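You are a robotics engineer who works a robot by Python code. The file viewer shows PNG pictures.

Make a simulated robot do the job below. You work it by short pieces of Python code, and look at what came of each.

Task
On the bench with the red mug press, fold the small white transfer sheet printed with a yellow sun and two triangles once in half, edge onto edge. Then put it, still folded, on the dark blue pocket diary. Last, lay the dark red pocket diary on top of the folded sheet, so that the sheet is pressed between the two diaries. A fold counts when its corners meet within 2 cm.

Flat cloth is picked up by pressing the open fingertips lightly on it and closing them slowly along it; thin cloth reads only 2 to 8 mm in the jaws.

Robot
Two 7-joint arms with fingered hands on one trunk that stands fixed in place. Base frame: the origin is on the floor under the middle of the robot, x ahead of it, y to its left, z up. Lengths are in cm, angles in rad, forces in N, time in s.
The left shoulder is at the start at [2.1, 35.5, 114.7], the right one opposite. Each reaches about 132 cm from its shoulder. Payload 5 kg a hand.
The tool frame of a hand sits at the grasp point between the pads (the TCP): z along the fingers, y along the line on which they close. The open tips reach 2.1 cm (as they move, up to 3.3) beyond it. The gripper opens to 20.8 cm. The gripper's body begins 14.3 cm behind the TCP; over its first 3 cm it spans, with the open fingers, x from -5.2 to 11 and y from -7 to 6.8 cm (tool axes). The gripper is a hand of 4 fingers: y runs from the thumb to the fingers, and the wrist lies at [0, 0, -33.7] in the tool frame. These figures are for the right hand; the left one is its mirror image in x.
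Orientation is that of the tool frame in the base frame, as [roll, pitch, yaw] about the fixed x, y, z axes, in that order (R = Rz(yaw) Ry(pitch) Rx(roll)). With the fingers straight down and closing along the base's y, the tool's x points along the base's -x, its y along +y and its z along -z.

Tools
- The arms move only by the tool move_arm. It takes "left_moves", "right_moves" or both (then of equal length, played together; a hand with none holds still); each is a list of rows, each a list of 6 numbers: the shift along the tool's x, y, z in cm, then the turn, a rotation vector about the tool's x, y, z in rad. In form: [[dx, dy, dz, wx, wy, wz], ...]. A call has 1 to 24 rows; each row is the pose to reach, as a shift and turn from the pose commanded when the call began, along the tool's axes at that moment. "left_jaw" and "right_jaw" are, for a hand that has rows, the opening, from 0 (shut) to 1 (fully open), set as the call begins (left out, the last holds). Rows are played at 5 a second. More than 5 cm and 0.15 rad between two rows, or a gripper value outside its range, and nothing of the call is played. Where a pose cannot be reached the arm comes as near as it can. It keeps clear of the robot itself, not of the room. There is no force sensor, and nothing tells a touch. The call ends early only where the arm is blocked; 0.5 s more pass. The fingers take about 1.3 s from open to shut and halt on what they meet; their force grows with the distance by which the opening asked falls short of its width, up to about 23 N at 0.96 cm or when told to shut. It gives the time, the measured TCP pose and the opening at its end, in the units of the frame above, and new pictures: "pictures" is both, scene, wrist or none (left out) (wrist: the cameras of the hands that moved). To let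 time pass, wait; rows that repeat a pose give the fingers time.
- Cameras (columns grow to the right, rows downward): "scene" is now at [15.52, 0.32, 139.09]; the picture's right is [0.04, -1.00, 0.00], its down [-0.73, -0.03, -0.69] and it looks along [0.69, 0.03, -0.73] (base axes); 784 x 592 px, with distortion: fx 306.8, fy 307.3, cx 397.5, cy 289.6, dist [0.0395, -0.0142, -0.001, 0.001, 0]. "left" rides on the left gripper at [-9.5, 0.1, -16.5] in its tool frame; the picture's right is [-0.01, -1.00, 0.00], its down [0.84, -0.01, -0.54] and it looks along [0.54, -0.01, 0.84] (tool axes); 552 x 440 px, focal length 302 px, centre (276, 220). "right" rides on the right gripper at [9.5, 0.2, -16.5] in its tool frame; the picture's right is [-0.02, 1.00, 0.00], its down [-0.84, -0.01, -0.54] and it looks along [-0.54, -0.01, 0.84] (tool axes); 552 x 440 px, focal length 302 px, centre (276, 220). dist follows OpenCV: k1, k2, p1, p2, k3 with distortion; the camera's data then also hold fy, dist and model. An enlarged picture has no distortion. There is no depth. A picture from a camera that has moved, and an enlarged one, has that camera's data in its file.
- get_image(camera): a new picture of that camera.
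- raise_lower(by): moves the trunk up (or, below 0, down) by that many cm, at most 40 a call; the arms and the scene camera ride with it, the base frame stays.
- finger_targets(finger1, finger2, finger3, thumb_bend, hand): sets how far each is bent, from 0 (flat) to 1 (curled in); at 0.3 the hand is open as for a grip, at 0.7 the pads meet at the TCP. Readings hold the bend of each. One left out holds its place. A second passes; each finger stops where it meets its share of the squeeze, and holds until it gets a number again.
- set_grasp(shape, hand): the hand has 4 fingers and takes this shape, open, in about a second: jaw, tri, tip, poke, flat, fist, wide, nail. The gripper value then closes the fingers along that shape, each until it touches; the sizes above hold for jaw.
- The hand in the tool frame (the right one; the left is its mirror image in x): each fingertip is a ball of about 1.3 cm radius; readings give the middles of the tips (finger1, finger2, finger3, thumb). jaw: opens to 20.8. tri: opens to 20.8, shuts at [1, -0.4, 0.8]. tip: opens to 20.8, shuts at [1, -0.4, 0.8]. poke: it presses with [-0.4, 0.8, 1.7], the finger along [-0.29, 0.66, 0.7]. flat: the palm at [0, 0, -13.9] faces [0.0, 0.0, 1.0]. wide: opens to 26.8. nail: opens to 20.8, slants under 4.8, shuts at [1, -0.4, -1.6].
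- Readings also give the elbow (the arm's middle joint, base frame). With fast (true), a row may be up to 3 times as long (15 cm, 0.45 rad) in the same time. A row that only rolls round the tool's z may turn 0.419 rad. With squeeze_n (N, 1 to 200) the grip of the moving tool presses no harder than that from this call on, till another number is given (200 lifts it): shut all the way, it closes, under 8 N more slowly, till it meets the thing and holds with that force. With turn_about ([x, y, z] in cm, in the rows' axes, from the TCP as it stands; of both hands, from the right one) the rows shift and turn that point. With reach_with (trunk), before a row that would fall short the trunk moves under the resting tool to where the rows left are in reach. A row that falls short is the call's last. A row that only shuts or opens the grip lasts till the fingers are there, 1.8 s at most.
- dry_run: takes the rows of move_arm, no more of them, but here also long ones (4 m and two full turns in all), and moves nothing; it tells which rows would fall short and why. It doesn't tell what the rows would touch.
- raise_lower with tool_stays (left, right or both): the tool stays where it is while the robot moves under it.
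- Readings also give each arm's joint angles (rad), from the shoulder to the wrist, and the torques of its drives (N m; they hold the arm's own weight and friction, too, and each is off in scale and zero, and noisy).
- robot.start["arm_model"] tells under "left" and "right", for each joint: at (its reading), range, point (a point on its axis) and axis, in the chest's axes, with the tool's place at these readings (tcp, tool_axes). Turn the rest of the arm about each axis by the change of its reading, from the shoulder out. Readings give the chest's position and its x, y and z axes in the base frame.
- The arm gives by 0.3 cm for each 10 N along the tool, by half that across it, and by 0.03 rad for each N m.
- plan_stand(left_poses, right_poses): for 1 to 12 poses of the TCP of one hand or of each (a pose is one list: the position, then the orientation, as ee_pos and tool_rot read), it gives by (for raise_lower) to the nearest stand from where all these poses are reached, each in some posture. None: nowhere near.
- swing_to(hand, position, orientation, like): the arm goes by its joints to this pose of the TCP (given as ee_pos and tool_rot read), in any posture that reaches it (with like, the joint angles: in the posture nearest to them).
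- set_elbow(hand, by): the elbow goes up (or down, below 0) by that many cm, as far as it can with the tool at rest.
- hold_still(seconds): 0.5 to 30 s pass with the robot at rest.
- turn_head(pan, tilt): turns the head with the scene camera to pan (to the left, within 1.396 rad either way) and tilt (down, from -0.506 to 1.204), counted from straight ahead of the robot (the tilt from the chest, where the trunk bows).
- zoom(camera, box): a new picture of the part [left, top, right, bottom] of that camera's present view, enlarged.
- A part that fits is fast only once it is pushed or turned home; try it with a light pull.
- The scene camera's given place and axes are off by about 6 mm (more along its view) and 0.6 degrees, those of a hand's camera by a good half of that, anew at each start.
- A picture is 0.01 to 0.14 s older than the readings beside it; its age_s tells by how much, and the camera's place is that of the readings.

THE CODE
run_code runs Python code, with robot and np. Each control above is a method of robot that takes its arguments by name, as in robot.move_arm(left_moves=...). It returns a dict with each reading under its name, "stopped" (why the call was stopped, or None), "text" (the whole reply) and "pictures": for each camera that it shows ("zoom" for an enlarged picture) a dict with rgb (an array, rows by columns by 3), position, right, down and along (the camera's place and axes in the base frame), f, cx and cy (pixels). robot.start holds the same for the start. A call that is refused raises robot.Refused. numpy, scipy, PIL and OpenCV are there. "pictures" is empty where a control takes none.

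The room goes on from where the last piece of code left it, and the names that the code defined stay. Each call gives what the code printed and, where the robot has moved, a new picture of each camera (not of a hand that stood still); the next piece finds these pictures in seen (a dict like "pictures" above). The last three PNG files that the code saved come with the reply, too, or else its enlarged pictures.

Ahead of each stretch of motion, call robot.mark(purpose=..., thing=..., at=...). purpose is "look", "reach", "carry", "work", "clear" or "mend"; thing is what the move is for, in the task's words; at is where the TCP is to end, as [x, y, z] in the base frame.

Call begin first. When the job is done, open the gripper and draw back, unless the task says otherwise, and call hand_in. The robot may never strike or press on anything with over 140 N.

Request:
begin()

```text
The code runs in /workdir/runs/start0.
clock: 0.0
left_ee_pos: [50.28, 56.01, 108.92]
left_tool_rot: [3.141, -0.002, -2.686]
left_opening: 20.77
left_shape: jaw
left_bend: [0.3, 0.3, 0.3, 0.3]
left_fingertips: [[-2.92, 11.66, 0.83], [2.88, 11.68, 0.84], [2.95, -11.75, 0.78], [-2.87, -11.7, 0.74]]
left_joint angles: [-0.154, 2.073, 0.454, 1.998, -1.011, 1.59, -0.527]
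left_joint torques: [33.88, 33.04, 26.63, -10.06, -0.49, 0.16, 0.02]
left_elbow: [9.36, 79.47, 139.6]
right_ee_pos: [46.71, 0.05, 111.25]
right_tool_rot: [3.139, 0.0, -2.689]
right_opening: 20.8
right_shape: jaw
right_bend: [0.3, 0.3, 0.3, 0.3]
right_fingertips: [[2.87, 11.56, 0.98], [-2.85, 11.61, 0.83], [-2.85, -11.64, 0.85], [2.91, -11.67, 0.77]]
right_joint angles: [2.423, 0.267, -1.845, 1.861, -0.78, 1.372, 2.512]
right_joint torques: [43.24, 8.68, 12.27, -25.53, 0.0, 0.03, 0.02]
right_elbow: [35.88, -45.35, 151.85]
trunk travel left (down, up): [-52.5, 9.6]
chest position: [0.07, 0.01, 114.67]
chest axes: [[1.0, 0.0, -0.0028], [0.0, 1.0, 0.0], [0.0028, 0.0, 1.0]]
head pan, tilt: [0.038, 0.813]
at 0 s; pictures: scene, right, left
```

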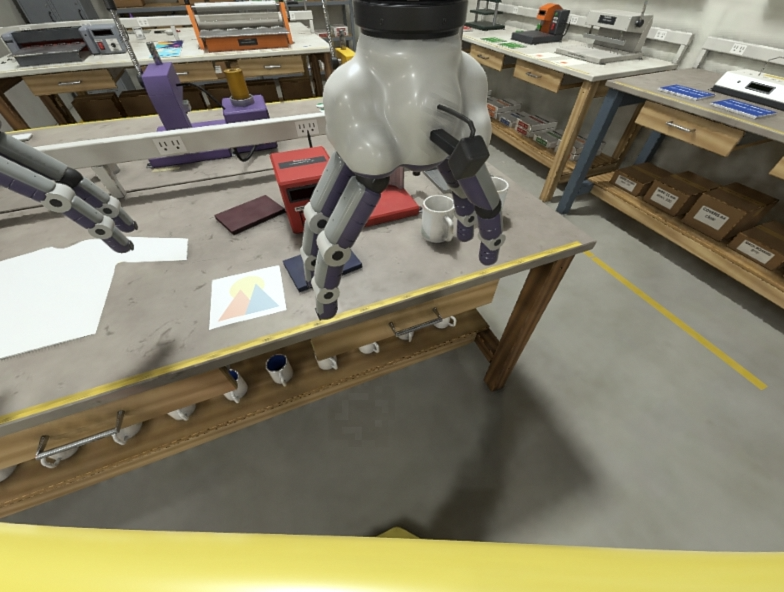

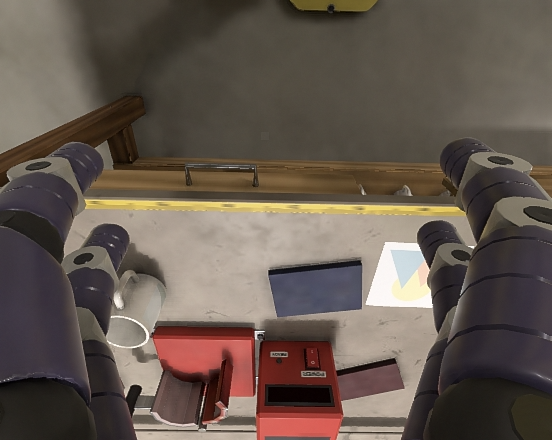

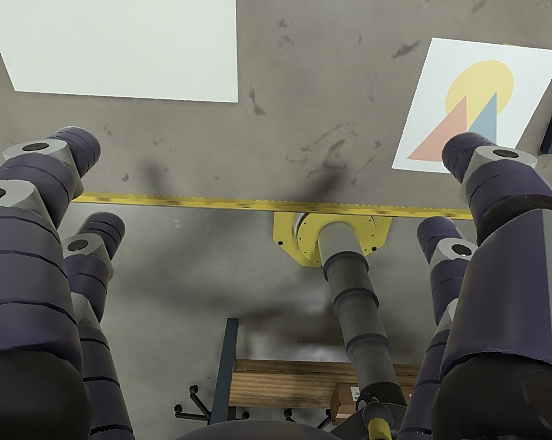

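```python
import os, json
print(robot.start.keys())
print(robot.start['arm_model'])
for k,p in robot.start['pictures'].items():
    print(k, {a:(b if a!='rgb' else b.shape) for a,b in p.items()})
z1=robot.zoom(camera='scene', box=[170,170,400,345])
z2=robot.zoom(camera='right', box=[240,220,460,420])
z3=robot.zoom(camera='left', box=[370,20,552,190])
for z in (z1,z2,z3):
    print({a:(b if a!='rgb' else b.shape) for a,b in z['pictures']['zoom'].items()})
print(os.listdir('.'))
```

```text
dict_keys(['stopped', 'text', 'clock', 'left_ee_pos', 'left_tool_rot', 'left_opening', 'left_shape', 'left_bend', 'left_fingertips', 'left_joint angles', 'left_joint torques', 'left_elbow', 'right_ee_pos', 'right_tool_rot', 'right_opening', 'right_shape', 'right_bend', 'right_fingertips', 'right_joint angles', 'right_joint torques', 'right_elbow', 'trunk travel left (down, up)', 'chest position', 'chest axes', 'head pan, tilt', 'pictures', 'arm_model'])
{'left': {'at': [-0.15411, 2.0731, 0.45309, 1.99875, -1.01037, 1.59017, -0.52691], 'range': [[-1.15192, 2.96706], [-0.40143, 2.56563], [-2.56563, 2.56563], [0.03491, 2.51327], [-2.86234, 2.86234], [-2.00713, 2.00713], [-3.00197, 3.00197]], 'point': [[2.0, 26.86, 0.0], [2.0, 35.53, 0.0], [3.13, 48.93, 7.27], [9.29, 79.41, 25.14], [23.51, 73.69, 27.45], [50.1, 55.92, 28.15], [50.12, 55.92, 22.65]], 'axis': [[0.0, -1.0, 0.0], [0.9881, 0.0, -0.1535], [-0.0739, -0.8764, -0.4758], [0.3116, 0.4329, -0.8459], [-0.8313, 0.5555, -0.0219], [0.5556, 0.8315, 0.0018], [-0.0031, 0.0, 1.0]], 'slides': [False, False, False, False, False, False, False], 'tcp': [50.21, 55.92, -5.56], 'tool_axes': [[-0.8983, -0.4393, -0.0028], [-0.4393, 0.8983, -0.0013], [0.0031, 0.0, -1.0]]}, 'right': {'at': [2.42234, 0.26651, -1.84464, 1.86139, -0.77946, 1.37218, 2.51188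], 'range': [[-1.15192, 2.96706], [-0.40143, 2.56563], [-2.56563, 2.56563], [0.03491, 2.51327], [-2.86234, 2.86234], [-2.00713, 2.00713], [-3.00197, 3.00197]], 'point': [[2.0, -26.86, 0.0], [2.0, -35.53, 0.0], [11.72, -39.56, 11.09], [35.77, -45.5, 37.03], [41.03, -30.92, 36.68], [46.56, -0.05, 30.42], [46.57, -0.04, 24.92]], 'axis': [[0.0, -1.0, 0.0], [0.7523, 0.0, -0.6588], [0.6356, -0.2634, 0.7257], [-0.6773, 0.2608, 0.6879], [0.1729, 0.9653, -0.1958], [-0.9844, 0.1759, -0.002], [0.0023, 0.0012, -1.0]], 'slides': [False, False, False, False, False, False, False], 'tcp': [46.64, 0.0, -3.3], 'tool_axes': [[-0.8992, -0.4376, -0.0026], [-0.4376, 0.8992, 0.0001], [0.0023, 0.0012, -1.0]]}}
scene {'position': array([ 15.52,   0.32, 139.09]), 'right': array([ 0.038 , -0.9993,  0.    ]), 'down': array([-0.7261, -0.0276, -0.687 ]), 'along': array([ 0.6865,  0.0261, -0.7267]), 'f': 306.8, 'cx': 397.5, 'cy': 289.6, 'fy': 307.3, 'dist': array([ 0.0395, -0.0142, -0.001 ,  0.001 ,  0.    ]), 'model': 'radial', 'age_s': 0.05, 'rgb': (592, 784, 3)}
right {'position': array([ 38.11,  -4.1 , 127.7 ]), 'right': array([-0.4229,  0.9062,  0.0018]), 'down': array([0.7646, 0.3557, 0.5374]), 'along': array([ 0.4863,  0.2287, -0.8433]), 'f': 301.8, 'cx': 276.0, 'cy': 220.0, 'age_s': 0.03, 'rgb': (440, 552, 3)}
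left {'position': array([ 58.87,  60.27, 125.53]), 'right': array([ 0.452 , -0.892 ,  0.0013]), 'down': array([-0.7519, -0.3802,  0.5387]), 'along': array([-0.48  , -0.2444, -0.8425]), 'f': 301.8, 'cx': 276.0, 'cy': 220.0, 'age_s': 0.038, 'rgb': (440, 552, 3)}
{'position': array([ 15.52,   0.32, 139.09]), 'right': array([ 0.038 , -0.9993,  0.    ]), 'down': array([-0.7261, -0.0276, -0.687 ]), 'along': array([ 0.6865,  0.0261, -0.7267]), 'f': 1043.0, 'cx': 768.6, 'cy': 403.1, 'age_s': 0.05, 'rgb': (591, 784, 3)}
{'position': array([ 38.11,  -4.1 , 127.7 ]), 'right': array([-0.4229,  0.9062,  0.0018]), 'down': array([0.7646, 0.3557, 0.5374]), 'along': array([ 0.4863,  0.2287, -0.8433]), 'f': 663.9, 'cx': 113.2, 'cy': -0.0, 'age_s': 0.03, 'rgb': (440, 552, 3)}
{'position': array([ 58.87,  60.27, 125.53]), 'right': array([ 0.452 , -0.892 ,  0.0013]), 'down': array([-0.7519, -0.3802,  0.5387]), 'along': array([-0.48  , -0.2444, -0.8425]), 'f': 781.0, 'cx': -162.4, 'cy': 517.6, 'age_s': 0.038, 'rgb': (440, 552, 3)}
['now.json', '.link', '.new', '.mark', '.shown', 'printed.txt', 'pics']
at 0 s; pictures: 002_zoom.png, 003_zoom.png, 004_zoom.png
```

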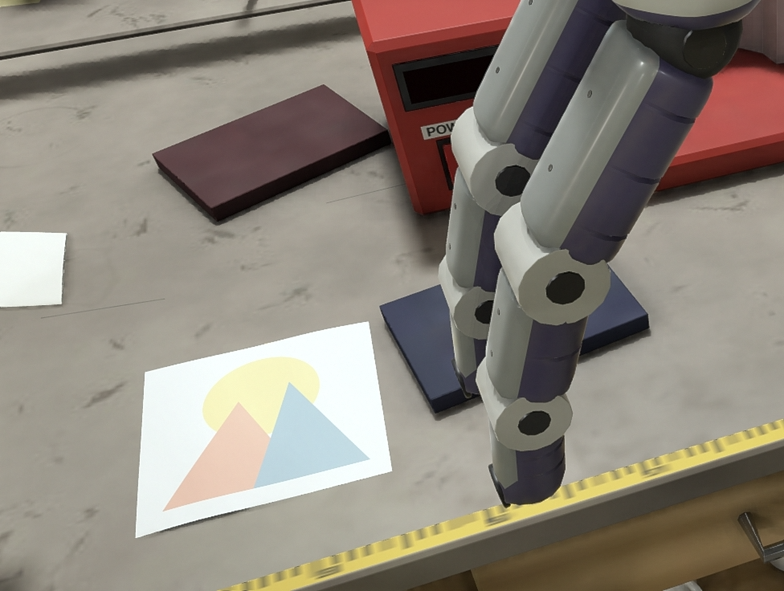

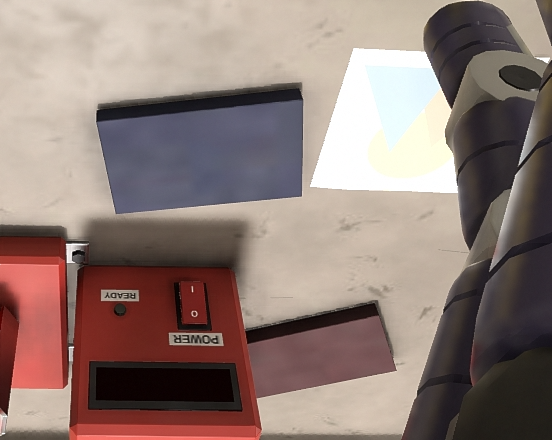

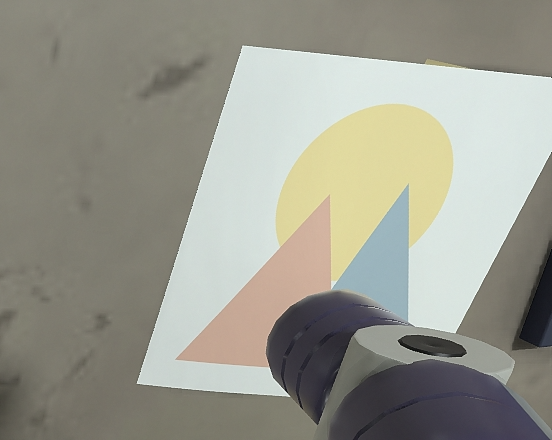

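```python
z4=robot.zoom(camera='scene', box=[195,250,305,340])
z5=robot.zoom(camera='left', box=[460,10,552,84])
z6=robot.zoom(camera='left', box=[380,110,472,184])
for z in (z4,z5,z6):
    print({a:(b if a!='rgb' else b.shape) for a,b in z['pictures']['zoom'].items()})
print(os.listdir('pics'))
```

```text
{'position': array([ 15.52,   0.32, 139.09]), 'right': array([ 0.038 , -0.9993,  0.    ]), 'down': array([-0.7261, -0.0276, -0.687 ]), 'along': array([ 0.6865,  0.0261, -0.7267]), 'f': 2026.1, 'cx': 1356.7, 'cy': 259.9, 'age_s': 0.05, 'rgb': (591, 784, 3)}
{'position': array([ 58.87,  60.27, 125.53]), 'right': array([ 0.452 , -0.892 ,  0.0013]), 'down': array([-0.7519, -0.3802,  0.5387]), 'along': array([-0.48  , -0.2444, -0.8425]), 'f': 1794.2, 'cx': -1089.1, 'cy': 1248.6, 'age_s': 0.038, 'rgb': (440, 552, 3)}
{'position': array([ 58.87,  60.27, 125.53]), 'right': array([ 0.452 , -0.892 ,  0.0013]), 'down': array([-0.7519, -0.3802,  0.5387]), 'along': array([-0.48  , -0.2444, -0.8425]), 'f': 1794.2, 'cx': -615.9, 'cy': 654.1, 'age_s': 0.038, 'rgb': (440, 552, 3)}
['001_scene.png', '001_right.png', '007_zoom.json', '004_zoom.png', '000_scene.png', '003_zoom.json', '005_zoom.png', '000_left.json', '001_right.json', '000_left.png', '002_zoom.json', '000_scene.json', '007_zoom.png', '000_right.png', '001_left.png', '001_left.json', '006_zoom.json', '006_zoom.png', '004_zoom.json', '003_zoom.png', '002_zoom.png', '005_zoom.json', '001_scene.json', '000_right.json']
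at 0 s; pictures: 005_zoom.png, 006_zoom.png, 007_zoom.png
```

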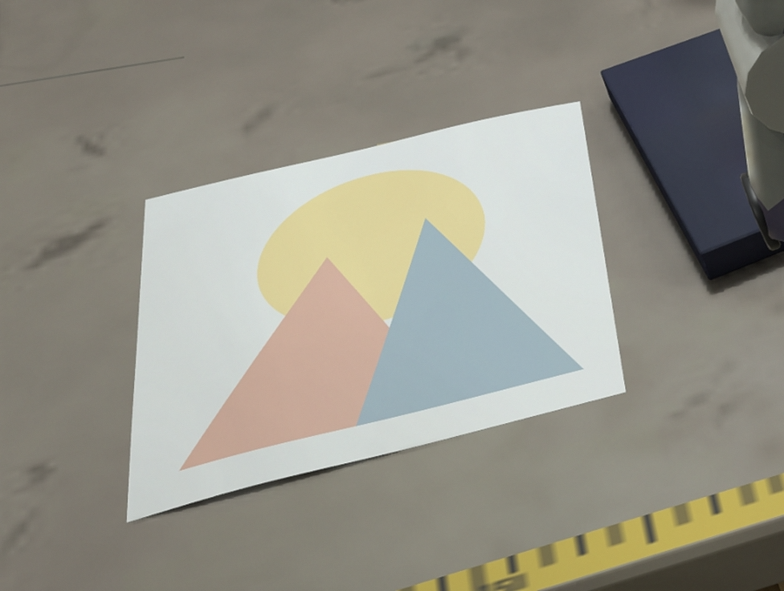

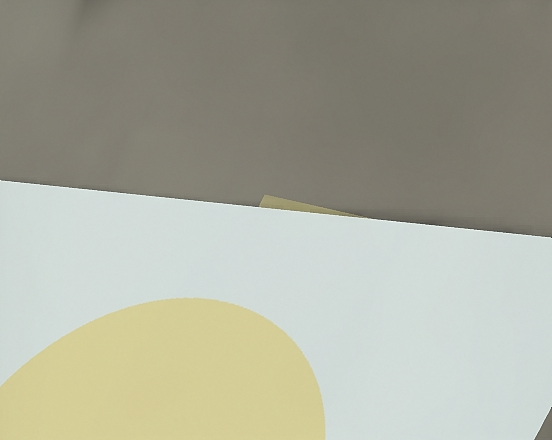

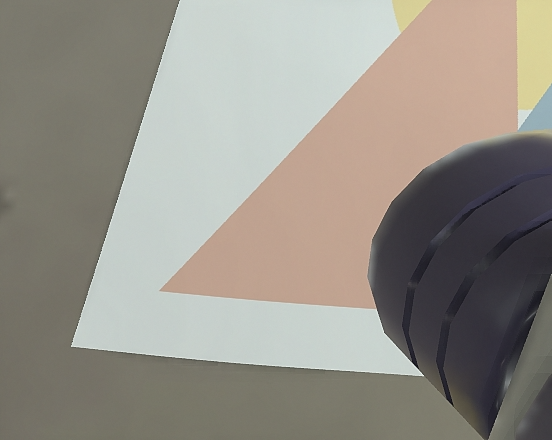

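```python
import cv2
from scipy.spatial.transform import Rotation as Rot
np.set_printoptions(precision=2, suppress=True, linewidth=150)
def ray(p,u,v):
    if 'dist' in p and p.get('dist') is not None:
        K=np.array([[p['f'],0,p['cx']],[0,p.get('fy',p['f']),p['cy']],[0,0,1]])
        x,y=cv2.undistortPoints(np.array([[[u,v]]],float),K,np.array(p['dist']))[0,0]
    else:
        x=(u-p['cx'])/p['f']; y=(v-p['cy'])/p['f']
    d=x*np.array(p['right'])+y*np.array(p['down'])+np.array(p['along'])
    return np.array(p['position'],float), d/np.linalg.norm(d)
def onz(p,u,v,z):
    o,d=ray(p,u,v); return o+d*(z-o[2])/d[2]
def tri(*obs):
    A=np.zeros((3,3));b=np.zeros(3);rs=[]
    for p,u,v in obs:
        o,d=ray(p,u,v);M=np.eye(3)-np.outer(d,d);A+=M;b+=M@o;rs.append((o,M))
    X=np.linalg.solve(A,b)
    return X,[round(float(np.linalg.norm(M@(X-o))),2) for o,M in rs]
def proj(p,X):
    d=np.array(X,float)-p['position']; z=d@p['along']
    x=d@p['right']/z; y=d@p['down']/z
    if p.get('dist') is not None:
        k1,k2,p1,p2,k3=p['dist']; r2=x*x+y*y; s=1+k1*r2+k2*r2*r2
        x,y=x*s+2*p1*x*y+p2*(r2+2*x*x), y*s+p1*(r2+2*y*y)+2*p2*x*y
    return np.array([p['cx']+p['f']*x, p['cy']+p.get('fy',p['f'])*y])
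Z=lambda z:z['pictures']['zoom']
S2,R3,L4,S5,L7=Z(z1),Z(z2),Z(z3),Z(z4),Z(z6)
print('FL',tri((S5,146,199),(L4,242,45)))
print('NL',tri((S5,127,522),(L7,72,346)))
print('NR',tri((S5,626,392),(R3,353,47)))
print('FR',tri((S5,580,101),(R3,310,187)))
print('red apex',tri((S5,327,258),(L4,329,194)))
print('blue apex',tri((S5,426,218),(L4,408,183),(R3,391,150)))
print('red corner',tri((S5,180,470),(L7,160,291)))
print('blue diary FL',tri((S5,601,72),(R3,302,196)))
print('blue diary NL',tri((S2,432,400),(R3,303,100)))
print('blue diary NR',tri((S2,649,314),(R3,97,122)))
print('red diary NL',tri((S2,214,208),(R3,381,315)))
print('red diary FL',tri((S2,152,154),(R3,395,371)))
```

```text
FL (array([65.29, 45.24, 88.2 ]), [0.31, 0.31])
NL (array([51.48, 39.56, 88.02]), [0.33, 0.33])
NR (array([58.7 , 26.76, 85.46]), [0.32, 0.32])
FR (array([74.37, 33.49, 84.5 ]), [0.23, 0.23])
red apex (array([62.7 , 37.72, 88.15]), [0.29, 0.29])
blue apex (array([64.86, 34.67, 87.76]), [0.59, 0.19, 0.49])
red corner (array([53.42, 38.73, 88.16]), [0.31, 0.31])
blue diary FL (array([74.53, 32.29, 85.91]), [0.24, 0.24])
blue diary NL (array([64.23, 25.35, 86.62]), [0.24, 0.24])
blue diary NR (array([73.67, 11.27, 86.53]), [0.37, 0.37])
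red diary NL (array([86.11, 49.85, 86.29]), [0.13, 0.13])
red diary FL (array([96.89, 60.91, 84.35]), [0.06, 0.06])
at 0 s; pictures: none, as the robot has not moved
```

```python
z7=robot.zoom(camera='scene', box=[205,140,345,246])
z8=robot.zoom(camera='right', box=[350,230,442,304+10])
z9=robot.zoom(camera='right', box=[245,325,415,440])
S8,R9,R10=Z(z7),Z(z8),Z(z9)
for z in (S8,R9,R10):
    print({a:(b if a!='rgb' else b.shape) for a,b in z.items() if a in('f','cx','cy')})
for z in (87,87.5,88):
    P=[onz(S5,*uv,z) for uv in [(146,199),(580,101),(626,392),(127,522)]]
    print(z,np.array(P)[:,:2].tolist(),[round(np.linalg.norm(P[i]-P[(i+1)%4]),2) for i in range(4)])
    print('  L',onz(L4,242,45,z),onz(L7,72,346,z),' R',onz(R3,310,187,z),onz(R3,353,47,z))
```

```text
{'f': 1728.5, 'cx': 1074.4, 'cy': 832.6}
{'f': 1580.6, 'cx': -352.6, 'cy': -52.4}
{'f': 979.8, 'cx': 100.7, 'cy': -274.4}
87 [[66.10256881133105, 46.361271605222115], [71.94997570830577, 32.16633990559452], [57.74976971083535, 26.29381827827797], [51.89402683468076, 40.49599352291911]] [np.float64(15.35), np.float64(15.37), np.float64(15.36), np.float64(15.37)]
  L [65.77 44.56 87.  ] [51.55 38.78 87.  ]  R [72.03 31.07 87.  ] [57.72 25.3  87.  ]
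87.5 [[65.61703829864788, 45.9193319660858], [71.40831727378566, 31.860654170274934], [57.344415806911044, 26.044501535349596], [51.5448808677516, 40.1103533470416]] [np.float64(15.2), np.float64(15.22), np.float64(15.21), np.float64(15.22)]
  L [65.68 44.76 87.5 ] [51.64 39.06 87.5 ]  R [71.62 30.64 87.5 ] [57.48 24.94 87.5 ]
88 [[65.13150778596473, 45.47739232694948], [70.86665883926554, 31.55496843495535], [56.93906190298672, 25.795184792421225], [51.19573490082243, 39.72471317116409]] [np.float64(15.06), np.float64(15.07), np.float64(15.07), np.float64(15.08)]
  L [65.59 44.97 88.  ] [51.74 39.34 88.  ]  R [71.2  30.21 88.  ] [57.24 24.58 88.  ]
at 0 s; pictures: 008_zoom.png, 009_zoom.png, 010_zoom.png
```

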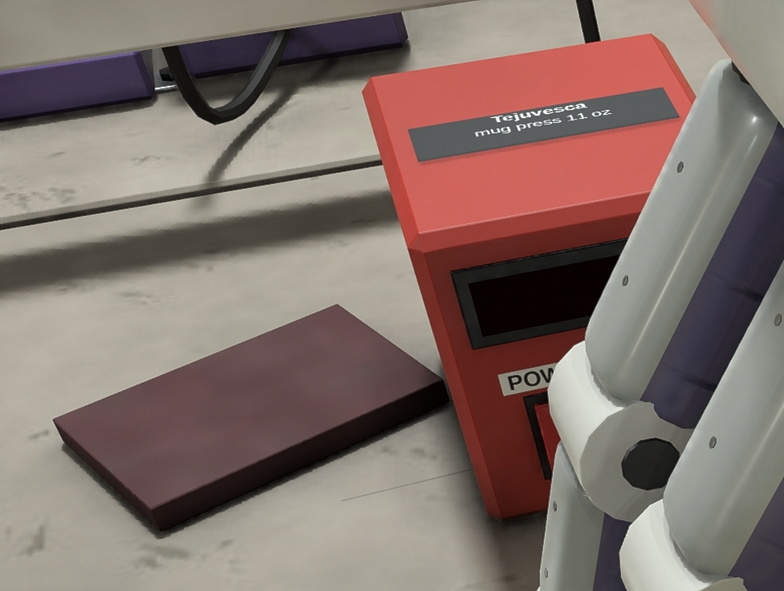

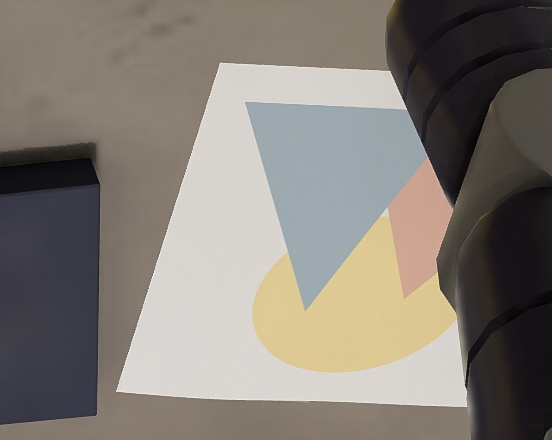

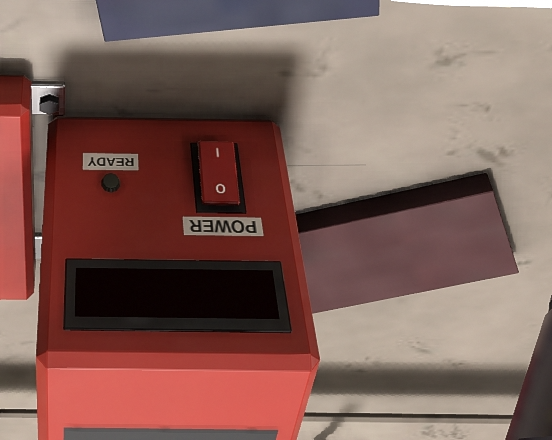

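```python
print('red apex LR',tri((L4,329,194),(R9,404,298)),'blue apex LR',tri((L4,408,183),(R9,306,311)))
def show(name,P):
    P=np.array(P); print(name,P[:,:2].round(2).tolist(),'sides',[round(float(np.linalg.norm(P[i]-P[(i+1)%len(P)])),2) for i in range(len(P))],'c',P.mean(0),'ang',[round(float(np.degrees(np.arctan2(*(P[(i+1)%len(P)]-P[i])[1::-1]))),1) for i in range(len(P))])
for z in (89.2,89.5):
    show('blue R',[onz(R3,*uv,z) for uv in [(302,196),(116,213),(97,122),(303,100)]])
    show('blue S',[onz(S2,*uv,z) for uv in [(380,305),(611,265),(649,314),(432,400)]])
    show('red S',[onz(S8,*uv,z) for uv in [(53,421),(337,304),(444,380),(153,510)]])
    print('red R',onz(R10,518,272,z),onz(R10,494,190,z))
print('bottom corners', onz(S8,161,532,88), onz(S5,710,280,88), onz(R9,95,158,88), onz(R10,489,172,88))
print('top corners', onz(S8,153,510,89.4), onz(S5,703,254,89.4), onz(R9,100,184,89.4), onz(R10,494,190,89.4))
S0=robot.start['pictures']['scene'];R0=robot.start['pictures']['right'];L0=robot.start['pictures']['left']
print('press bottom front-left',onz(S8,497,520,88),onz(R10,277,121,88),'front right',onz(R10,55,120,88))
print('press top front-left',tri((S8,415,240),(R10,318,362)))
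print('bench edge',[onz(S0,*uv,88) for uv in [(5,425),(200,368),(400,303),(585,245)]],[onz(L0,*uv,88) for uv in [(90,202),(440,217)]],[onz(R0,*uv,88) for uv in [(90,198),(450,206)]])
```

```text
red apex LR (array([63.14, 37.08, 87.53]), [0.14, 0.14]) blue apex LR (array([65.08, 34.28, 87.59]), [0.12, 0.12])
blue R [[71.41, 29.18], [79.99, 15.79], [71.05, 9.96], [62.4, 23.26]] sides [15.9, 10.67, 15.87, 10.79] c [71.21 19.55 89.2 ] ang [-57.3, -146.9, 123.1, 33.3]
blue S [[71.33, 30.54], [76.49, 14.5], [71.1, 11.0], [62.09, 24.33]] sides [16.84, 6.43, 16.08, 11.14] c [70.25 20.09 89.2 ] ang [-72.2, -147.0, 124.1, 33.9]
red S [[89.67, 55.53], [101.7, 44.83], [94.24, 36.61], [82.36, 47.33]] sides [16.1, 11.09, 16.0, 10.99] c [91.99 46.08 89.2 ] ang [-41.7, -132.2, 137.9, 48.3]
red R [90.07 53.56 89.2 ] [82.58 45.74 89.2 ]
blue R [[71.15, 28.92], [79.67, 15.64], [70.8, 9.85], [62.21, 23.04]] sides [15.78, 10.59, 15.74, 10.7] c [70.96 19.36 89.5 ] ang [-57.3, -146.9, 123.1, 33.3]
blue S [[70.99, 30.36], [76.12, 14.42], [70.76, 10.94], [61.81, 24.18]] sides [16.74, 6.39, 15.99, 11.07] c [69.92 19.97 89.5 ] ang [-72.2, -147.0, 124.1, 33.9]
red S [[89.23, 55.2], [101.18, 44.56], [93.76, 36.39], [81.95, 47.05]] sides [16.0, 11.03, 15.91, 10.92] c [91.53 45.8  89.5 ] ang [-41.7, -132.2, 137.9, 48.3]
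red R [89.66 53.11 89.5 ] [82.23 45.35 89.5 ]
bottom corners [82.21 47.35 88.  ] [61.99 24.33 88.  ] [62.22 23.32 88.  ] [82.41 45.7  88.  ]
top corners [82.09 47.14 89.4 ] [61.9  24.22 89.4 ] [62.2 23.1 89.4] [82.34 45.48 89.4 ]
press bottom front-left [83.8  31.26 88.  ] [83.68 29.84 88.  ] front right [89.63 16.77 88.  ]
press top front-left (array([88.79, 33.51, 99.78]), [0.2, 0.2])
bench edge [array([31.72, 63.51, 88.  ]), array([42.73, 37.46, 88.  ]), array([59.76,  1.45, 88.  ]), array([ 81.59, -46.13,  88.  ])] [array([28.27, 74.33, 88.  ]), array([48.82, 28.14, 88.  ])] [array([ 69.17, -20.08,  88.  ]), array([47.59, 29.53, 88.  ])]
at 0 s; pictures: none, as the robot has not moved
```

```python
from scipy.spatial.transform import Slerp
from scipy.interpolate import CubicSpline
from PIL import Image
def Rm(rpy): return Rot.from_euler('xyz',rpy).as_matrix()
def rpy(R): return Rot.from_matrix(R).as_euler('xyz')
cmd={h:(np.array(robot.start[h+'_ee_pos'],float),Rm(robot.start[h+'_tool_rot'])) for h in('left','right')}
last=robot.start
def Rtool(vdeg,tilt=0.,side=0.):
    """fingers down, closing along heading vdeg (tool y = -v); tilt: fingers point toward +v; side: fingers point toward +u"""
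    R=Rm([np.pi,0,np.radians(vdeg-90)])
    return R@Rot.from_rotvec([np.radians(tilt),0,0]).as_matrix()@Rot.from_rotvec([0,np.radians(side),0]).as_matrix()
def vdir(d): return np.array([np.cos(np.radians(d)),np.sin(np.radians(d)),0])
def udir(d): return np.array([np.sin(np.radians(d)),-np.cos(np.radians(d)),0])
UP=np.array([0,0,1.])
def rows_of(h,poses):
    p0,R0=cmd[h]
    return [[*map(float,R0.T@(np.array(p)-p0)),*map(float,Rot.from_matrix(R0.T@R).as_rotvec())] for p,R in poses]
def path(h,way,n=None,step=3.5,rstep=0.11,ease=True,start=None):
    """smooth path through way points [(p,R),...] -> list of poses"""
    W=[start or cmd[h]]+[(np.array(p,float),R) for p,R in way]
    d=[max(np.linalg.norm(W[i+1][0]-W[i][0])/step,Rot.from_matrix(W[i][1].T@W[i+1][1]).magnitude()/rstep,1e-3) for i in range(len(W)-1)]
    s=np.r_[0,np.cumsum(d)]
    if n is None: n=int(np.ceil(s[-1]*(1.15 if ease else 1)))+(1 if ease else 0)
    t=np.arange(1,n+1)/n
    if ease:
        a=0.22; vm=1/(1-a)
        t=np.where(t<a,vm*t*t/(2*a),np.where(t>1-a,1-vm*(1-t)**2/(2*a),vm*(t-a/2)))
    from scipy.interpolate import PchipInterpolator
    P=PchipInterpolator(s,np.array([w[0] for w in W]))(t*s[-1])
    Rs=Slerp(s,Rot.from_matrix([w[1] for w in W]))(np.clip(t*s[-1],0,s[-1])).as_matrix()
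    return list(zip(P,Rs))
def brief(r,hs=('left','right')):
    print('t',r['clock'],'stopped',r['stopped'])
    for h in hs:
        if h+'_ee_pos' in r:
            p=np.array(r[h+'_ee_pos']);R=Rm(r[h+'_tool_rot'])
            print(h,'pos',p,'err',p-cmd[h][0],'rerr',(Rot.from_matrix(cmd[h][1].T@R).as_rotvec()*1000).round(0),'open',r[h+'_opening'],'bend',r[h+'_bend'])
            print('  tips',r[h+'_fingertips'],'\n  tips base',[(p+R@np.array(t)).round(2).tolist() for t in r[h+'_fingertips']])
            print('  q',r[h+'_joint angles'],'tq',r[h+'_joint torques'],'elbow',r[h+'_elbow'])
def go(left=None,right=None,quiet=False,**kw):
    global last
    a={}
    if left is not None: a['left_moves']=rows_of('left',left)
    if right is not None: a['right_moves']=rows_of('right',right)
    r=robot.move_arm(**a,**kw)
    for h,ps in(('left',left),('right',right)):
        if ps is not None: cmd[h]=(np.array(ps[-1][0],float),ps[-1][1])
    last=r
    if r['stopped']: print('STOPPED',r['text'])
    if not quiet: brief(r,[h for h,ps in(('left',left),('right',right)) if ps is not None])
    return r
print(Rtool(22.1,60))
C=np.array([61.35,34.9,88.0]); A=22.1
hov=(C+UP*9.5,Rtool(A))
p1=path('right',[(np.array([56,20,108.]),Rot.from_matrix(Slerp([0,1],Rot.from_matrix([cmd['right'][1],hov[1]]))(0.6).as_matrix()).as_matrix()),hov])
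print(len(p1))
print(robot.dry_run(right_moves=rows_of('right',p1))['text'])
seq=[hov,(C+UP*2.2,Rtool(A)),(C+UP*11,Rtool(A)),(np.array([58,20,97.]),Rtool(24,40)),(np.array([54,14,89.]),Rtool(24,75)),(np.array([68,17.5,93.]),Rtool(33,60))]
print(robot.dry_run(right_moves=rows_of('right',seq))['text'])
```

```text
[[ 0.38 -0.46  0.8 ]
 [-0.93 -0.19  0.33]
 [ 0.   -0.87 -0.5 ]]
17
right hand would fall short: row 12, 13, 14, 15, 16, 17 (row 12: the arm would meet the robot's body; short by 0.6 cm and 0.017 rad; no clear posture reaches the last pose from here; it does with the tool turned by [0.244, -0.105, 0.0] rad about the base axes; with reach_with the robot looks for a place from which the rows are in reach)
right fingertips at the last pose, as now bent (base frame): [[51.7, 27.8, 96.6], [49.5, 33.2, 96.6], [71.0, 41.9, 96.6], [73.3, 36.6, 96.7]]
right hand would fall short: row 1, 2, 3, 4 (row 1: the arm would meet the robot's body; short by 10.4 cm and 0.401 rad; another posture of the arm reaches the last pose; with reach_with the robot looks for a place from which the rows are in reach)
right fingertips at the last pose, as now bent (base frame): [[65.4, 12.3, 82.5], [62.2, 17.1, 82.5], [71.9, 23.5, 102.6], [75.1, 18.6, 102.8]]
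at 0 s; pictures: scene
```

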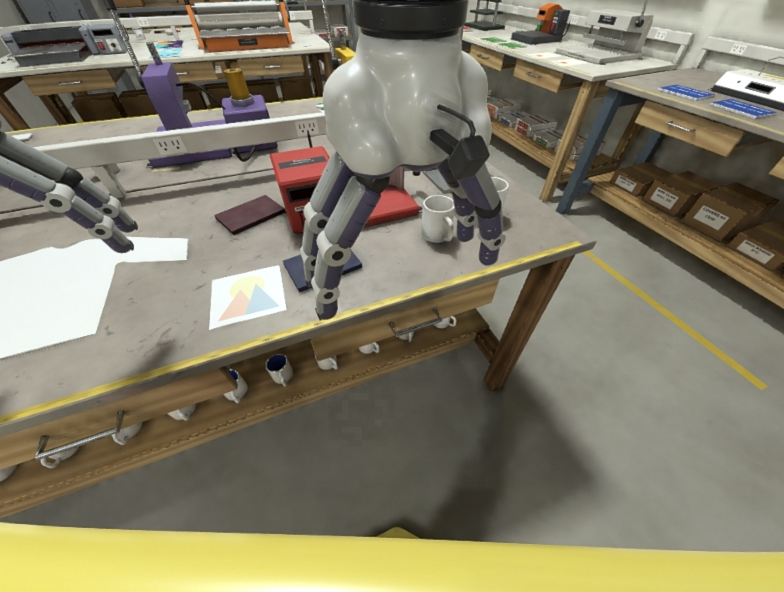

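```python
pl=path('left',[(cmd['left'][0]+np.array([0,20,0]),cmd['left'][1])],n=len(p1))
print(robot.dry_run(right_moves=rows_of('right',p1),left_moves=rows_of('left',pl))['text'])
def pose6(p,R): return [*map(float,p),*map(float,rpy(R))]
print(robot.plan_stand(right_poses=[pose6(*s) for s in seq[:3]])['text'])
print(robot.plan_stand(right_poses=[pose6(*s) for s in seq])['text'])
print('LEFT')
pL=path('left',[hov])
print(robot.dry_run(left_moves=rows_of('left',pL))['text'])
print(robot.dry_run(left_moves=rows_of('left',seq))['text'])
print(robot.plan_stand(left_poses=[pose6(*s) for s in seq])['text'])
```

```text
right hand would fall short: row 12, 13, 14, 15, 16, 17 (row 12: the arm would meet the robot's body; short by 0.6 cm and 0.017 rad; no clear posture reaches the last pose from here; it does with the tool turned by [0.244, -0.105, 0.0] rad about the base axes; with reach_with the robot looks for a place from which the rows are in reach)
left fingertips at the last pose, as now bent (base frame): [[47.7, 87.7, 108.2], [42.5, 85.2, 108.2], [52.8, 64.1, 108.2], [58.0, 66.7, 108.2]]
right fingertips at the last pose, as now bent (base frame): [[51.7, 27.8, 96.6], [49.5, 33.2, 96.6], [71.0, 41.9, 96.6], [73.3, 36.6, 96.7]]
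by: None
by: None
LEFT
every row is in reach
left fingertips at the last pose, as now bent (base frame): [[49.4, 33.1, 96.8], [51.6, 27.7, 96.8], [73.3, 36.5, 96.9], [71.1, 41.9, 96.9]]
left hand would fall short: row 4, 5, 6 (row 4: joint 1, 2 at its end (1 is at the shoulder); short by 1.8 cm and 0.087 rad; another posture of the arm reaches the last pose; with reach_with the robot looks for a place from which the rows are in reach)
left fingertips at the last pose, as now bent (base frame): [[62.1, 17.0, 82.6], [65.3, 12.2, 82.6], [75.0, 18.5, 102.9], [71.9, 23.4, 102.9]]
by: None
at 0 s; pictures: scene
```

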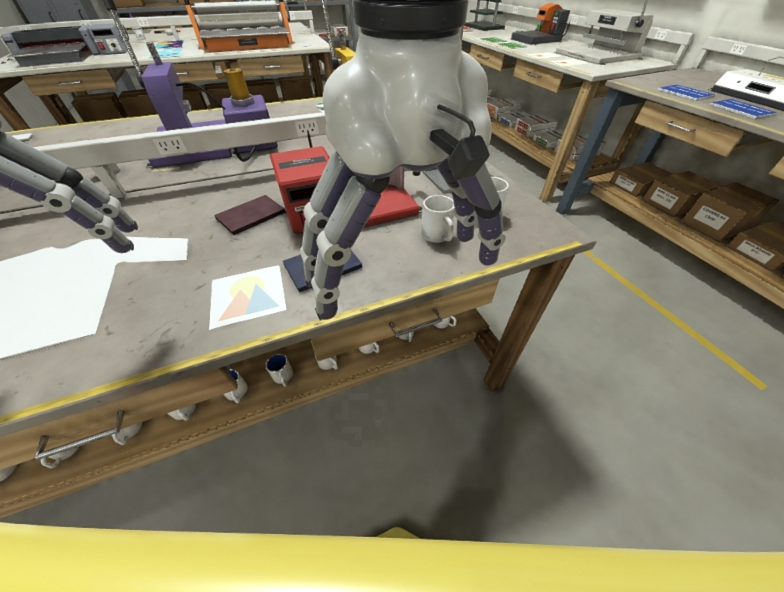

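```python
def ps(h,poses):
    r=robot.plan_stand(**{h+'_poses':[pose6(*s) for s in poses]}); return r.get('by')
def edge(y): # point on bench edge at given y
    return np.array([47.9+(29.5-y)*0.4445,y,88.3])
for h in('left','right'):
    print(h)
    for y in (40,30,20,10,0):
        print(' edge y',y,[(t,ps(h,[(edge(y),Rtool(24,t))])) for t in (-45,-30,0,30,45,60,75,90)])
    print(' diary',[(t,ps(h,[(np.array([68.5,18,92.]),Rtool(33,t))])) for t in (-45,-30,0,30,45,60,75)])
print('red',ps('left',[(np.array([91.8,45.2,90.5]),Rtool(48.3))]),ps('left',[(np.array([71,19.6,92.5]),Rtool(33.3))]))
print(robot.dry_run(left_moves=rows_of('left',[hov,(np.array([91.8,45.2,92.5]),Rtool(48.3)),(np.array([71,19.6,92.5]),Rtool(33.3))]))['text'])
```

```text
left
 edge y 40 [(-45, 0.0), (-30, 0.0), (0, 0.0), (30, -30.0), (45, -40.0), (60, -50.0), (75, None), (90, None)]
 edge y 30 [(-45, 0.0), (-30, 0.0), (0, 0.0), (30, -20.0), (45, -30.0), (60, -40.0), (75, -50.0), (90, None)]
 edge y 20 [(-45, 0.0), (-30, 0.0), (0, 0.0), (30, -10.0), (45, 0.0), (60, -30.0), (75, 0.0), (90, 0.0)]
 edge y 10 [(-45, 0.0), (-30, 0.0), (0, 0.0), (30, -40.0), (45, -10.0), (60, 0.0), (75, 0.0), (90, 0.0)]
 edge y 0 [(-45, 0.0), (-30, 0.0), (0, 0.0), (30, -40.0), (45, -20.0), (60, 0.0), (75, 0.0), (90, 0.0)]
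 diary [(-45, 0.0), (-30, 0.0), (0, 0.0), (30, 0.0), (45, -40.0), (60, -40.0), (75, 0.0)]
right
 edge y 40 [(-45, None), (-30, None), (0, None), (30, None), (45, None), (60, None), (75, None), (90, None)]
 edge y 30 [(-45, None), (-30, None), (0, None), (30, 0.0), (45, 0.0), (60, 0.0), (75, None), (90, 0.0)]
 edge y 20 [(-45, None), (-30, None), (0, 0.0), (30, 0.0), (45, 0.0), (60, 0.0), (75, 0.0), (90, 0.0)]
 edge y 10 [(-45, None), (-30, 0.0), (0, 0.0), (30, 0.0), (45, 0.0), (60, 0.0), (75, 0.0), (90, 0.0)]
 edge y 0 [(-45, 0.0), (-30, 0.0), (0, 0.0), (30, 0.0), (45, 0.0), (60, 0.0), (75, 0.0), (90, 0.0)]
 diary [(-45, None), (-30, None), (0, 0.0), (30, 0.0), (45, 0.0), (60, 0.0), (75, 0.0)]
red 0.0 0.0
left hand would fall short: row 2, 3 (row 2: joint 1, 2 at its end (1 is at the shoulder); short by 3.8 cm and 0.052 rad; another posture of the arm reaches the last pose; with reach_with the robot looks for a place from which the rows are in reach)
left fingertips at the last pose, as now bent (base frame): [[59.6, 15.5, 91.8], [62.8, 10.7, 91.8], [82.4, 23.5, 91.9], [79.2, 28.3, 91.9]]
at 0 s; pictures: scene
```

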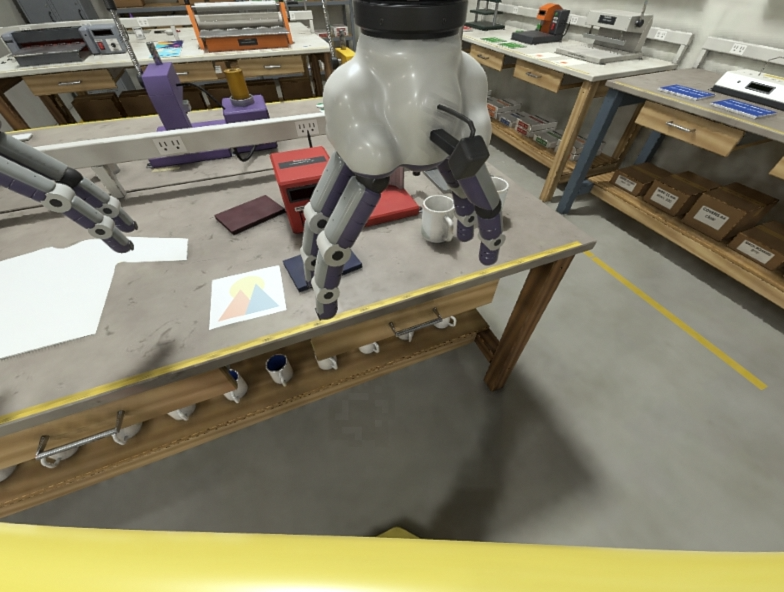

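```python
AM=robot.start['arm_model']
chest_p=np.array(robot.start['chest position']); chest_R=np.array(robot.start['chest axes']).T
def fk(h,q):
    m=AM[h]; R=np.eye(3); t=np.zeros(3); pts=[];axs=[]
    for i in range(7):
        a=np.array(m['axis'][i]);a/=np.linalg.norm(a);p=np.array(m['point'][i])
        pts.append(chest_p+chest_R@(R@p+t));axs.append(chest_R@R@a)
        Ri=Rot.from_rotvec(a*(q[i]-m['at'][i])).as_matrix()
        t=R@(p-Ri@p)+t; R=R@Ri
    return chest_p+chest_R@(R@np.array(m['tcp'])+t), chest_R@R@np.array(m['tool_axes']).T, np.array(pts), np.array(axs)
from scipy.optimize import least_squares
def ik(h,p,R,q0,w=0.02,elbow=None):
    rg=np.array(AM[h]['range'])
    def res(q):
        P,Q,pts,_=fk(h,q)
        return np.r_[(P-p),30*Rot.from_matrix(R.T@Q).as_rotvec(),w*(q-q0), [] if elbow is None else 0.02*(pts[3]-elbow)]
    s=least_squares(res,np.clip(q0,rg[:,0]+.06,rg[:,1]-.06),bounds=(rg[:,0]+.05,rg[:,1]-.05))
    return s.x,np.linalg.norm(s.fun[:6])
q0=np.array(AM['left']['at'])
print(fk('left',q0)[0],fk('left',q0)[2][3])
rng=np.random.default_rng(0); rg=np.array(AM['left']['range'])
def sols(h,p,R,n=40):
    out=[];rg=np.array(AM[h]['range'])
    for i in range(n):
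        q,e=ik(h,p,R,rng.uniform(rg[:,0],rg[:,1]),w=0.005)
        if e<0.1: out.append(q)
    out.sort(key=lambda q:q[0]); return out
for name,(p,R) in dict(sheet=(C+UP*12,Rtool(A)),red=(np.array([91.8,45.2,90.5]),Rtool(48.3)),blue=(np.array([71,19.6,92.5]),Rtool(33.3))).items():
    print(name)
    for q in sols('left',p,R,30): print('  ',q,fk('left',q)[2][3])
```

```text
[ 50.26  55.93 108.97] [  9.43  79.42 139.78]
sheet
   [-1.1   2.25  1.37  1.92  1.9  -1.63 -1.74] [ 33.59  72.84 129.7 ]
   [-0.92  2.29  1.14  1.92 -1.16  1.51  1.35] [ 31.82  71.67 135.16]
   [-0.78  2.34  0.96  1.92 -1.08  1.4   1.3 ] [ 30.31  69.92 139.79]
   [-0.75  2.36  0.9   1.92 -1.06  1.37  1.28] [ 29.86  69.24 141.16]
   [-0.7   2.39  0.83  1.92 -1.02  1.33  1.26] [ 29.23  68.16 143.11]
   [-0.56  2.52  0.62  1.92 -0.88  1.19  1.15] [ 27.25  63.65 149.11]
   [ 1.55  0.85 -1.15  1.92  1.71 -1.96 -1.66] [ 38.13  71.72 115.52]
   [ 1.55  0.85 -1.15  1.92  1.71 -1.96 -1.66] [ 38.13  71.72 115.52]
   [ 1.56  0.85 -1.15  1.92 -1.43  1.96  1.48] [ 38.13  71.73 115.52]
   [ 1.56  0.85 -1.15  1.92 -1.43  1.96  1.48] [ 38.13  71.73 115.52]
   [ 2.58  0.63 -2.52  1.92 -0.88  1.19  1.16] [ 27.34  63.9  148.84]
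   [ 2.58  0.63 -2.52  1.92 -0.88  1.19  1.16] [ 27.34  63.9  148.84]
red
   [ 1.38  0.46 -0.85  0.94  1.02 -1.96 -1.99] [ 48.63  55.6  108.28]
   [ 1.38  0.46 -0.85  0.94  1.02 -1.96 -1.99] [ 48.63  55.6  108.28]
   [ 1.4  -0.25  0.89  0.94  2.12  1.96  0.32] [ 51.83  25.83 108.28]
   [ 1.56  0.54 -1.29  0.94 -1.75  1.78  1.22] [ 47.57  58.79 114.97]
   [ 1.61 -0.34  1.4   0.94  1.65  1.73  0.24] [ 51.31  22.1  116.88]
   [ 1.61  0.55 -1.4   0.94  1.48 -1.74 -1.92] [ 47.34  59.13 116.75]
   [ 1.67  0.56 -1.54  0.94  1.59 -1.68 -1.91] [ 47.09  59.32 118.93]
   [ 1.7  -0.34  1.62  0.94  1.47  1.64  0.25] [ 50.93  21.87 120.71]
   [ 1.84  0.53 -1.95  0.94  1.9  -1.52 -1.94] [ 46.5   58.34 125.46]
   [ 1.84  0.53 -1.95  0.94 -1.24  1.52  1.2 ] [ 46.49  58.32 125.53]
   [ 1.88  0.52 -2.03  0.94 -1.18  1.49  1.19] [ 46.41  57.84 126.79]
   [ 2.04 -0.16  2.52  0.94  0.65  1.28  0.44] [ 48.61  29.46 134.86]
blue
   [ 1.42  0.5  -1.12  1.66 -1.68  1.95  1.69] [ 48.06  57.1  109.06]
   [ 1.48  0.53 -1.22  1.66 -1.62  1.89  1.69] [ 47.82  58.11 111.85]
   [ 1.53  0.54 -1.28  1.66 -1.58  1.84  1.69] [ 47.63  58.65 113.75]
   [ 1.74  0.57 -1.58  1.66 -1.42  1.64  1.68] [ 46.45  59.7  122.26]
   [ 1.83  0.56 -1.7   1.66 -1.35  1.56  1.67] [ 45.82  59.5  125.72]
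   [ 2.03  0.52 -1.97  1.66  1.95 -1.39 -1.53] [ 44.1   57.67 133.48]
   [ 2.23  0.4  -2.27  1.66 -0.96  1.18  1.5 ] [ 41.57  52.92 142.03]
   [ 2.3   0.34 -2.38  1.66 -0.86  1.11  1.43] [ 40.46  50.28 144.98]
   [ 2.32  0.32 -2.43  1.66 -0.81  1.08  1.4 ] [ 39.99  49.06 146.13]
   [ 2.35  0.28 -2.48  1.66 -0.75  1.05  1.37] [ 39.42  47.52 147.41]
   [ 2.37  0.26 -2.52  1.66 -0.71  1.03  1.34] [ 39.04  46.45 148.21]
at 0 s; pictures: none, as the robot has not moved
```

```python
hovp=C+UP*11
for el in ([35,72,126],[33,72,132],[31,70,139]):
    q1,e=ik('left',hovp,Rtool(A),np.array([2.0,0.85,-1.75,1.92,-1.2,1.6,1.35]),w=0.001,elbow=np.array(el))
    print(q1,e,fk('left',q1)[2][3])
    for s in np.linspace(0,1,9):
        P,Q,pts,_=fk('left',q0+(q1-q0)*s)
        tips=np.array([P+Q@np.array(t) for t in robot.start['left_fingertips']])
        print('   ',P,'z',Q[:,2],'lowest tip',tips[:,2].min().round(1),'elbow',pts[3])
```

```text
[ 1.91  0.9  -1.63  1.93 -1.3   1.69  1.43] 0.0006542003467148581 [ 34.68  73.23 125.94]
    [ 50.26  55.93 108.97] z [ 0.  0. -1.] lowest tip 108.1 elbow [  9.43  79.42 139.78]
    [ 48.29  61.78 106.78] z [ 0.04 -0.1  -0.99] lowest tip 104.7 elbow [  3.84  83.06 133.37]
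    [ 47.71  63.51 102.82] z [ 0.06 -0.22 -0.97] lowest tip 99.7 elbow [  1.9   85.44 125.67]
    [49.04 61.33 98.69] z [ 0.06 -0.33 -0.94] lowest tip 95.5 elbow [  3.76  86.47 118.36]
    [51.75 56.15 95.76] z [ 0.03 -0.4  -0.92] lowest tip 93.2 elbow [  8.88  86.15 113.03]
    [54.81 49.34 94.59] z [-0.02 -0.41 -0.91] lowest tip 92.3 elbow [ 16.08  84.53 110.86]
    [57.44 42.54 94.99] z [-0.06 -0.34 -0.94] lowest tip 92.2 elbow [ 23.82  81.72 112.45]
    [59.49 37.31 96.48] z [-0.05 -0.2  -0.98] lowest tip 94.1 elbow [ 30.49  77.89 117.72]
    [61.35 34.9  99.  ] z [ 0.  0. -1.] lowest tip 98.2 elbow [ 34.68  73.23 125.94]
[ 2.12  0.88 -1.89  1.93 -1.21  1.56  1.38] 0.00027530800273162356 [ 32.81  72.47 132.04]
    [ 50.26  55.93 108.97] z [ 0.  0. -1.] lowest tip 108.1 elbow [  9.43  79.42 139.78]
    [ 48.31  61.68 106.51] z [ 0.04 -0.13 -0.99] lowest tip 104.1 elbow [  3.4   83.15 133.15]
    [ 48.03  62.76 102.25] z [ 0.07 -0.26 -0.96] lowest tip 98.7 elbow [  1.52  85.55 125.13]
    [49.81 59.51 98.09] z [ 0.07 -0.39 -0.92] lowest tip 94.4 elbow [  3.89  86.51 117.76]
    [52.79 53.15 95.46] z [ 0.03 -0.46 -0.89] lowest tip 92.5 elbow [  9.7   86.03 112.93]
    [55.7  45.54 94.67] z [-0.03 -0.46 -0.89] lowest tip 92.4 elbow [ 17.38  84.21 111.9 ]
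    [57.86 38.76 95.19] z [-0.07 -0.38 -0.92] lowest tip 92.3 elbow [ 24.99  81.2  115.16]
    [59.51 34.77 96.51] z [-0.06 -0.22 -0.97] lowest tip 94.0 elbow [ 30.64  77.22 122.26]
    [61.35 34.9  99.  ] z [ 0.  0. -1.] lowest tip 98.2 elbow [ 32.81  72.47 132.04]
[ 2.33  0.81 -2.17  1.93 -1.1   1.4   1.31] 0.00023177353610094766 [ 30.67  70.2  138.99]
    [ 50.26  55.93 108.97] z [ 0.  0. -1.] lowest tip 108.1 elbow [  9.43  79.42 139.78]
    [ 48.36  61.39 106.06] z [ 0.05 -0.16 -0.99] lowest tip 103.3 elbow [  3.01  83.36 132.64]
    [ 48.52  61.39 101.41] z [ 0.08 -0.32 -0.94] lowest tip 97.3 elbow [  1.44  85.76 124.04]
    [50.86 56.53 97.33] z [ 0.07 -0.46 -0.88] lowest tip 93.1 elbow [  4.71  86.53 116.56]
    [54.   48.53 95.19] z [ 0.02 -0.54 -0.84] lowest tip 91.7 elbow [ 11.57  85.69 112.42]
    [56.45 39.92 94.83] z [-0.05 -0.53 -0.85] lowest tip 92.5 elbow [ 19.9   83.39 112.97]
    [57.9  33.42 95.29] z [-0.1  -0.43 -0.9 ] lowest tip 92.2 elbow [ 27.21  79.87 118.38]
    [59.26 31.32 96.25] z [-0.08 -0.24 -0.97] lowest tip 93.5 elbow [ 31.3   75.38 127.66]
    [61.35 34.9  99.  ] z [ 0.  0. -1.] lowest tip 98.2 elbow [ 30.67  70.2  138.99]
at 0 s; pictures: none, as the robot has not moved
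```

```python
hovp=C+UP*13
q1,e=ik('left',hovp,Rtool(A),np.array([2.0,0.85,-1.75,1.92,-1.2,1.6,1.35]),w=0.001,elbow=np.array([34,72,130]))
print(q1,e)
robot.mark(purpose='reach',thing='small white transfer sheet',at=[float(x) for x in hovp])
r=robot.swing_to(hand='left',position=[float(x) for x in hovp],orientation=[float(x) for x in rpy(Rtool(A))],like=[float(x) for x in q1])
cmd['left']=(hovp.copy(),Rtool(A)); last=r
brief(r)
```

```text
[ 2.04  0.89 -1.76  1.91 -1.23  1.65  1.4 ] 0.0004990423629530792
Traceback (most recent call last):
  File "code11", line 5, in <module>
    r=robot.swing_to(hand='left',position=[float(x) for x in hovp],orientation=[float(x) for x in rpy(Rtool(A))],like=[float(x) for x in q1])
Refused: it found no way there; nothing moved
at 0 s; pictures: scene
```

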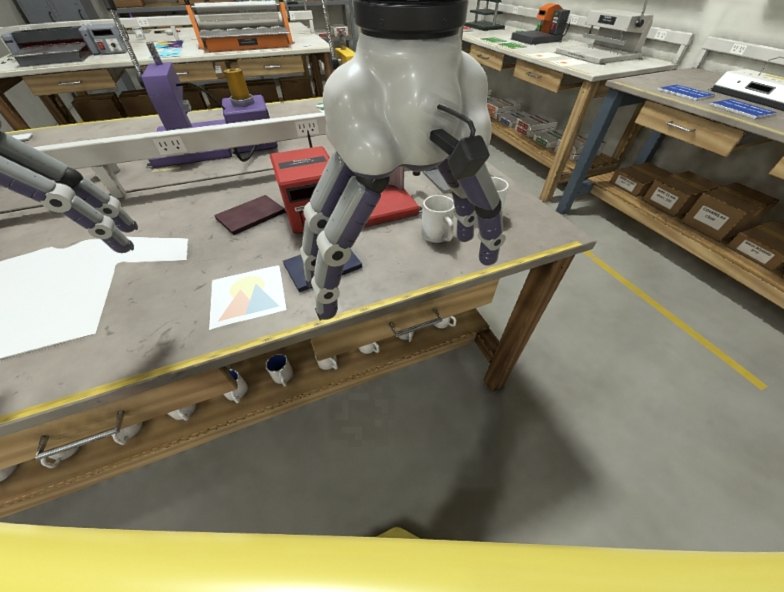

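```python
for hz in (9,11,13,16):
  for el in ([37,72,118],[36,73,123],[34,72,130]):
    q1,e=ik('left',C+UP*hz,Rtool(A),np.array([2.0,0.85,-1.75,1.92,-1.2,1.6,1.35]),w=0.001,elbow=np.array(el))
    zs=[];lt=[];dev=[]
    for s in np.linspace(0,1,41):
        P,Q,pts,_=fk('left',q0+(q1-q0)*s)
        zs.append(P[2]); lt.append(min((P+Q@np.array(t))[2] for t in robot.start['left_fingertips']))
    print(hz,el,q1,'sink',round(88+hz-min(zs),2),'lowest tip',round(min(lt),1))
```

```text
9 [37, 72, 118] [ 1.64  0.89 -1.32  1.95 -1.42  1.84  1.46] sink 3.91 lowest tip 90.5
9 [36, 73, 123] [ 1.81  0.91 -1.54  1.95 -1.35  1.72  1.44] sink 3.71 lowest tip 90.6
9 [34, 72, 130] [ 2.06  0.89 -1.85  1.95 -1.25  1.56  1.4 ] sink 3.52 lowest tip 90.8
11 [37, 72, 118] [ 1.64  0.88 -1.27  1.93 -1.41  1.88  1.47] sink 4.72 lowest tip 91.7
11 [36, 73, 123] [ 1.8   0.9  -1.49  1.93 -1.34  1.76  1.44] sink 4.52 lowest tip 91.9
11 [34, 72, 130] [ 2.05  0.89 -1.8   1.93 -1.24  1.6   1.4 ] sink 4.36 lowest tip 92.1
13 [37, 72, 118] [ 1.64  0.87 -1.23  1.91 -1.39  1.92  1.47] sink 5.58 lowest tip 92.9
13 [36, 73, 123] [ 1.8   0.89 -1.45  1.91 -1.33  1.8   1.45] sink 5.39 lowest tip 93.1
13 [34, 72, 130] [ 2.04  0.89 -1.76  1.91 -1.23  1.65  1.4 ] sink 5.26 lowest tip 93.3
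16 [37, 72, 118] [ 1.67  0.85 -1.21  1.89 -1.37  1.96  1.47] sink 6.95 lowest tip 94.6
16 [36, 73, 123] [ 1.8   0.88 -1.38  1.89 -1.31  1.86  1.45] sink 6.79 lowest tip 94.8
16 [34, 72, 130] [ 2.03  0.88 -1.69  1.89 -1.22  1.71  1.4 ] sink 6.71 lowest tip 94.9
at 0 s; pictures: none, as the robot has not moved
```

```python
hovp=C+UP*11
q1,e=ik('left',hovp,Rtool(A),np.array([2.0,0.85,-1.75,1.92,-1.2,1.6,1.35]),w=0.001,elbow=np.array([34,72,130]))
robot.mark(purpose='reach',thing='small white transfer sheet',at=[float(x) for x in hovp])
r=robot.swing_to(hand='left',position=[float(x) for x in hovp],orientation=[float(x) for x in rpy(Rtool(A))],like=[float(x) for x in q1])
cmd['left']=(hovp.copy(),Rtool(A)); last=r
brief(r)
```

```text
Traceback (most recent call last):
  File "code13", line 4, in <module>
    r=robot.swing_to(hand='left',position=[float(x) for x in hovp],orientation=[float(x) for x in rpy(Rtool(A))],like=[float(x) for x in q1])
Refused: it found no way there; nothing moved
at 0 s; pictures: scene
```

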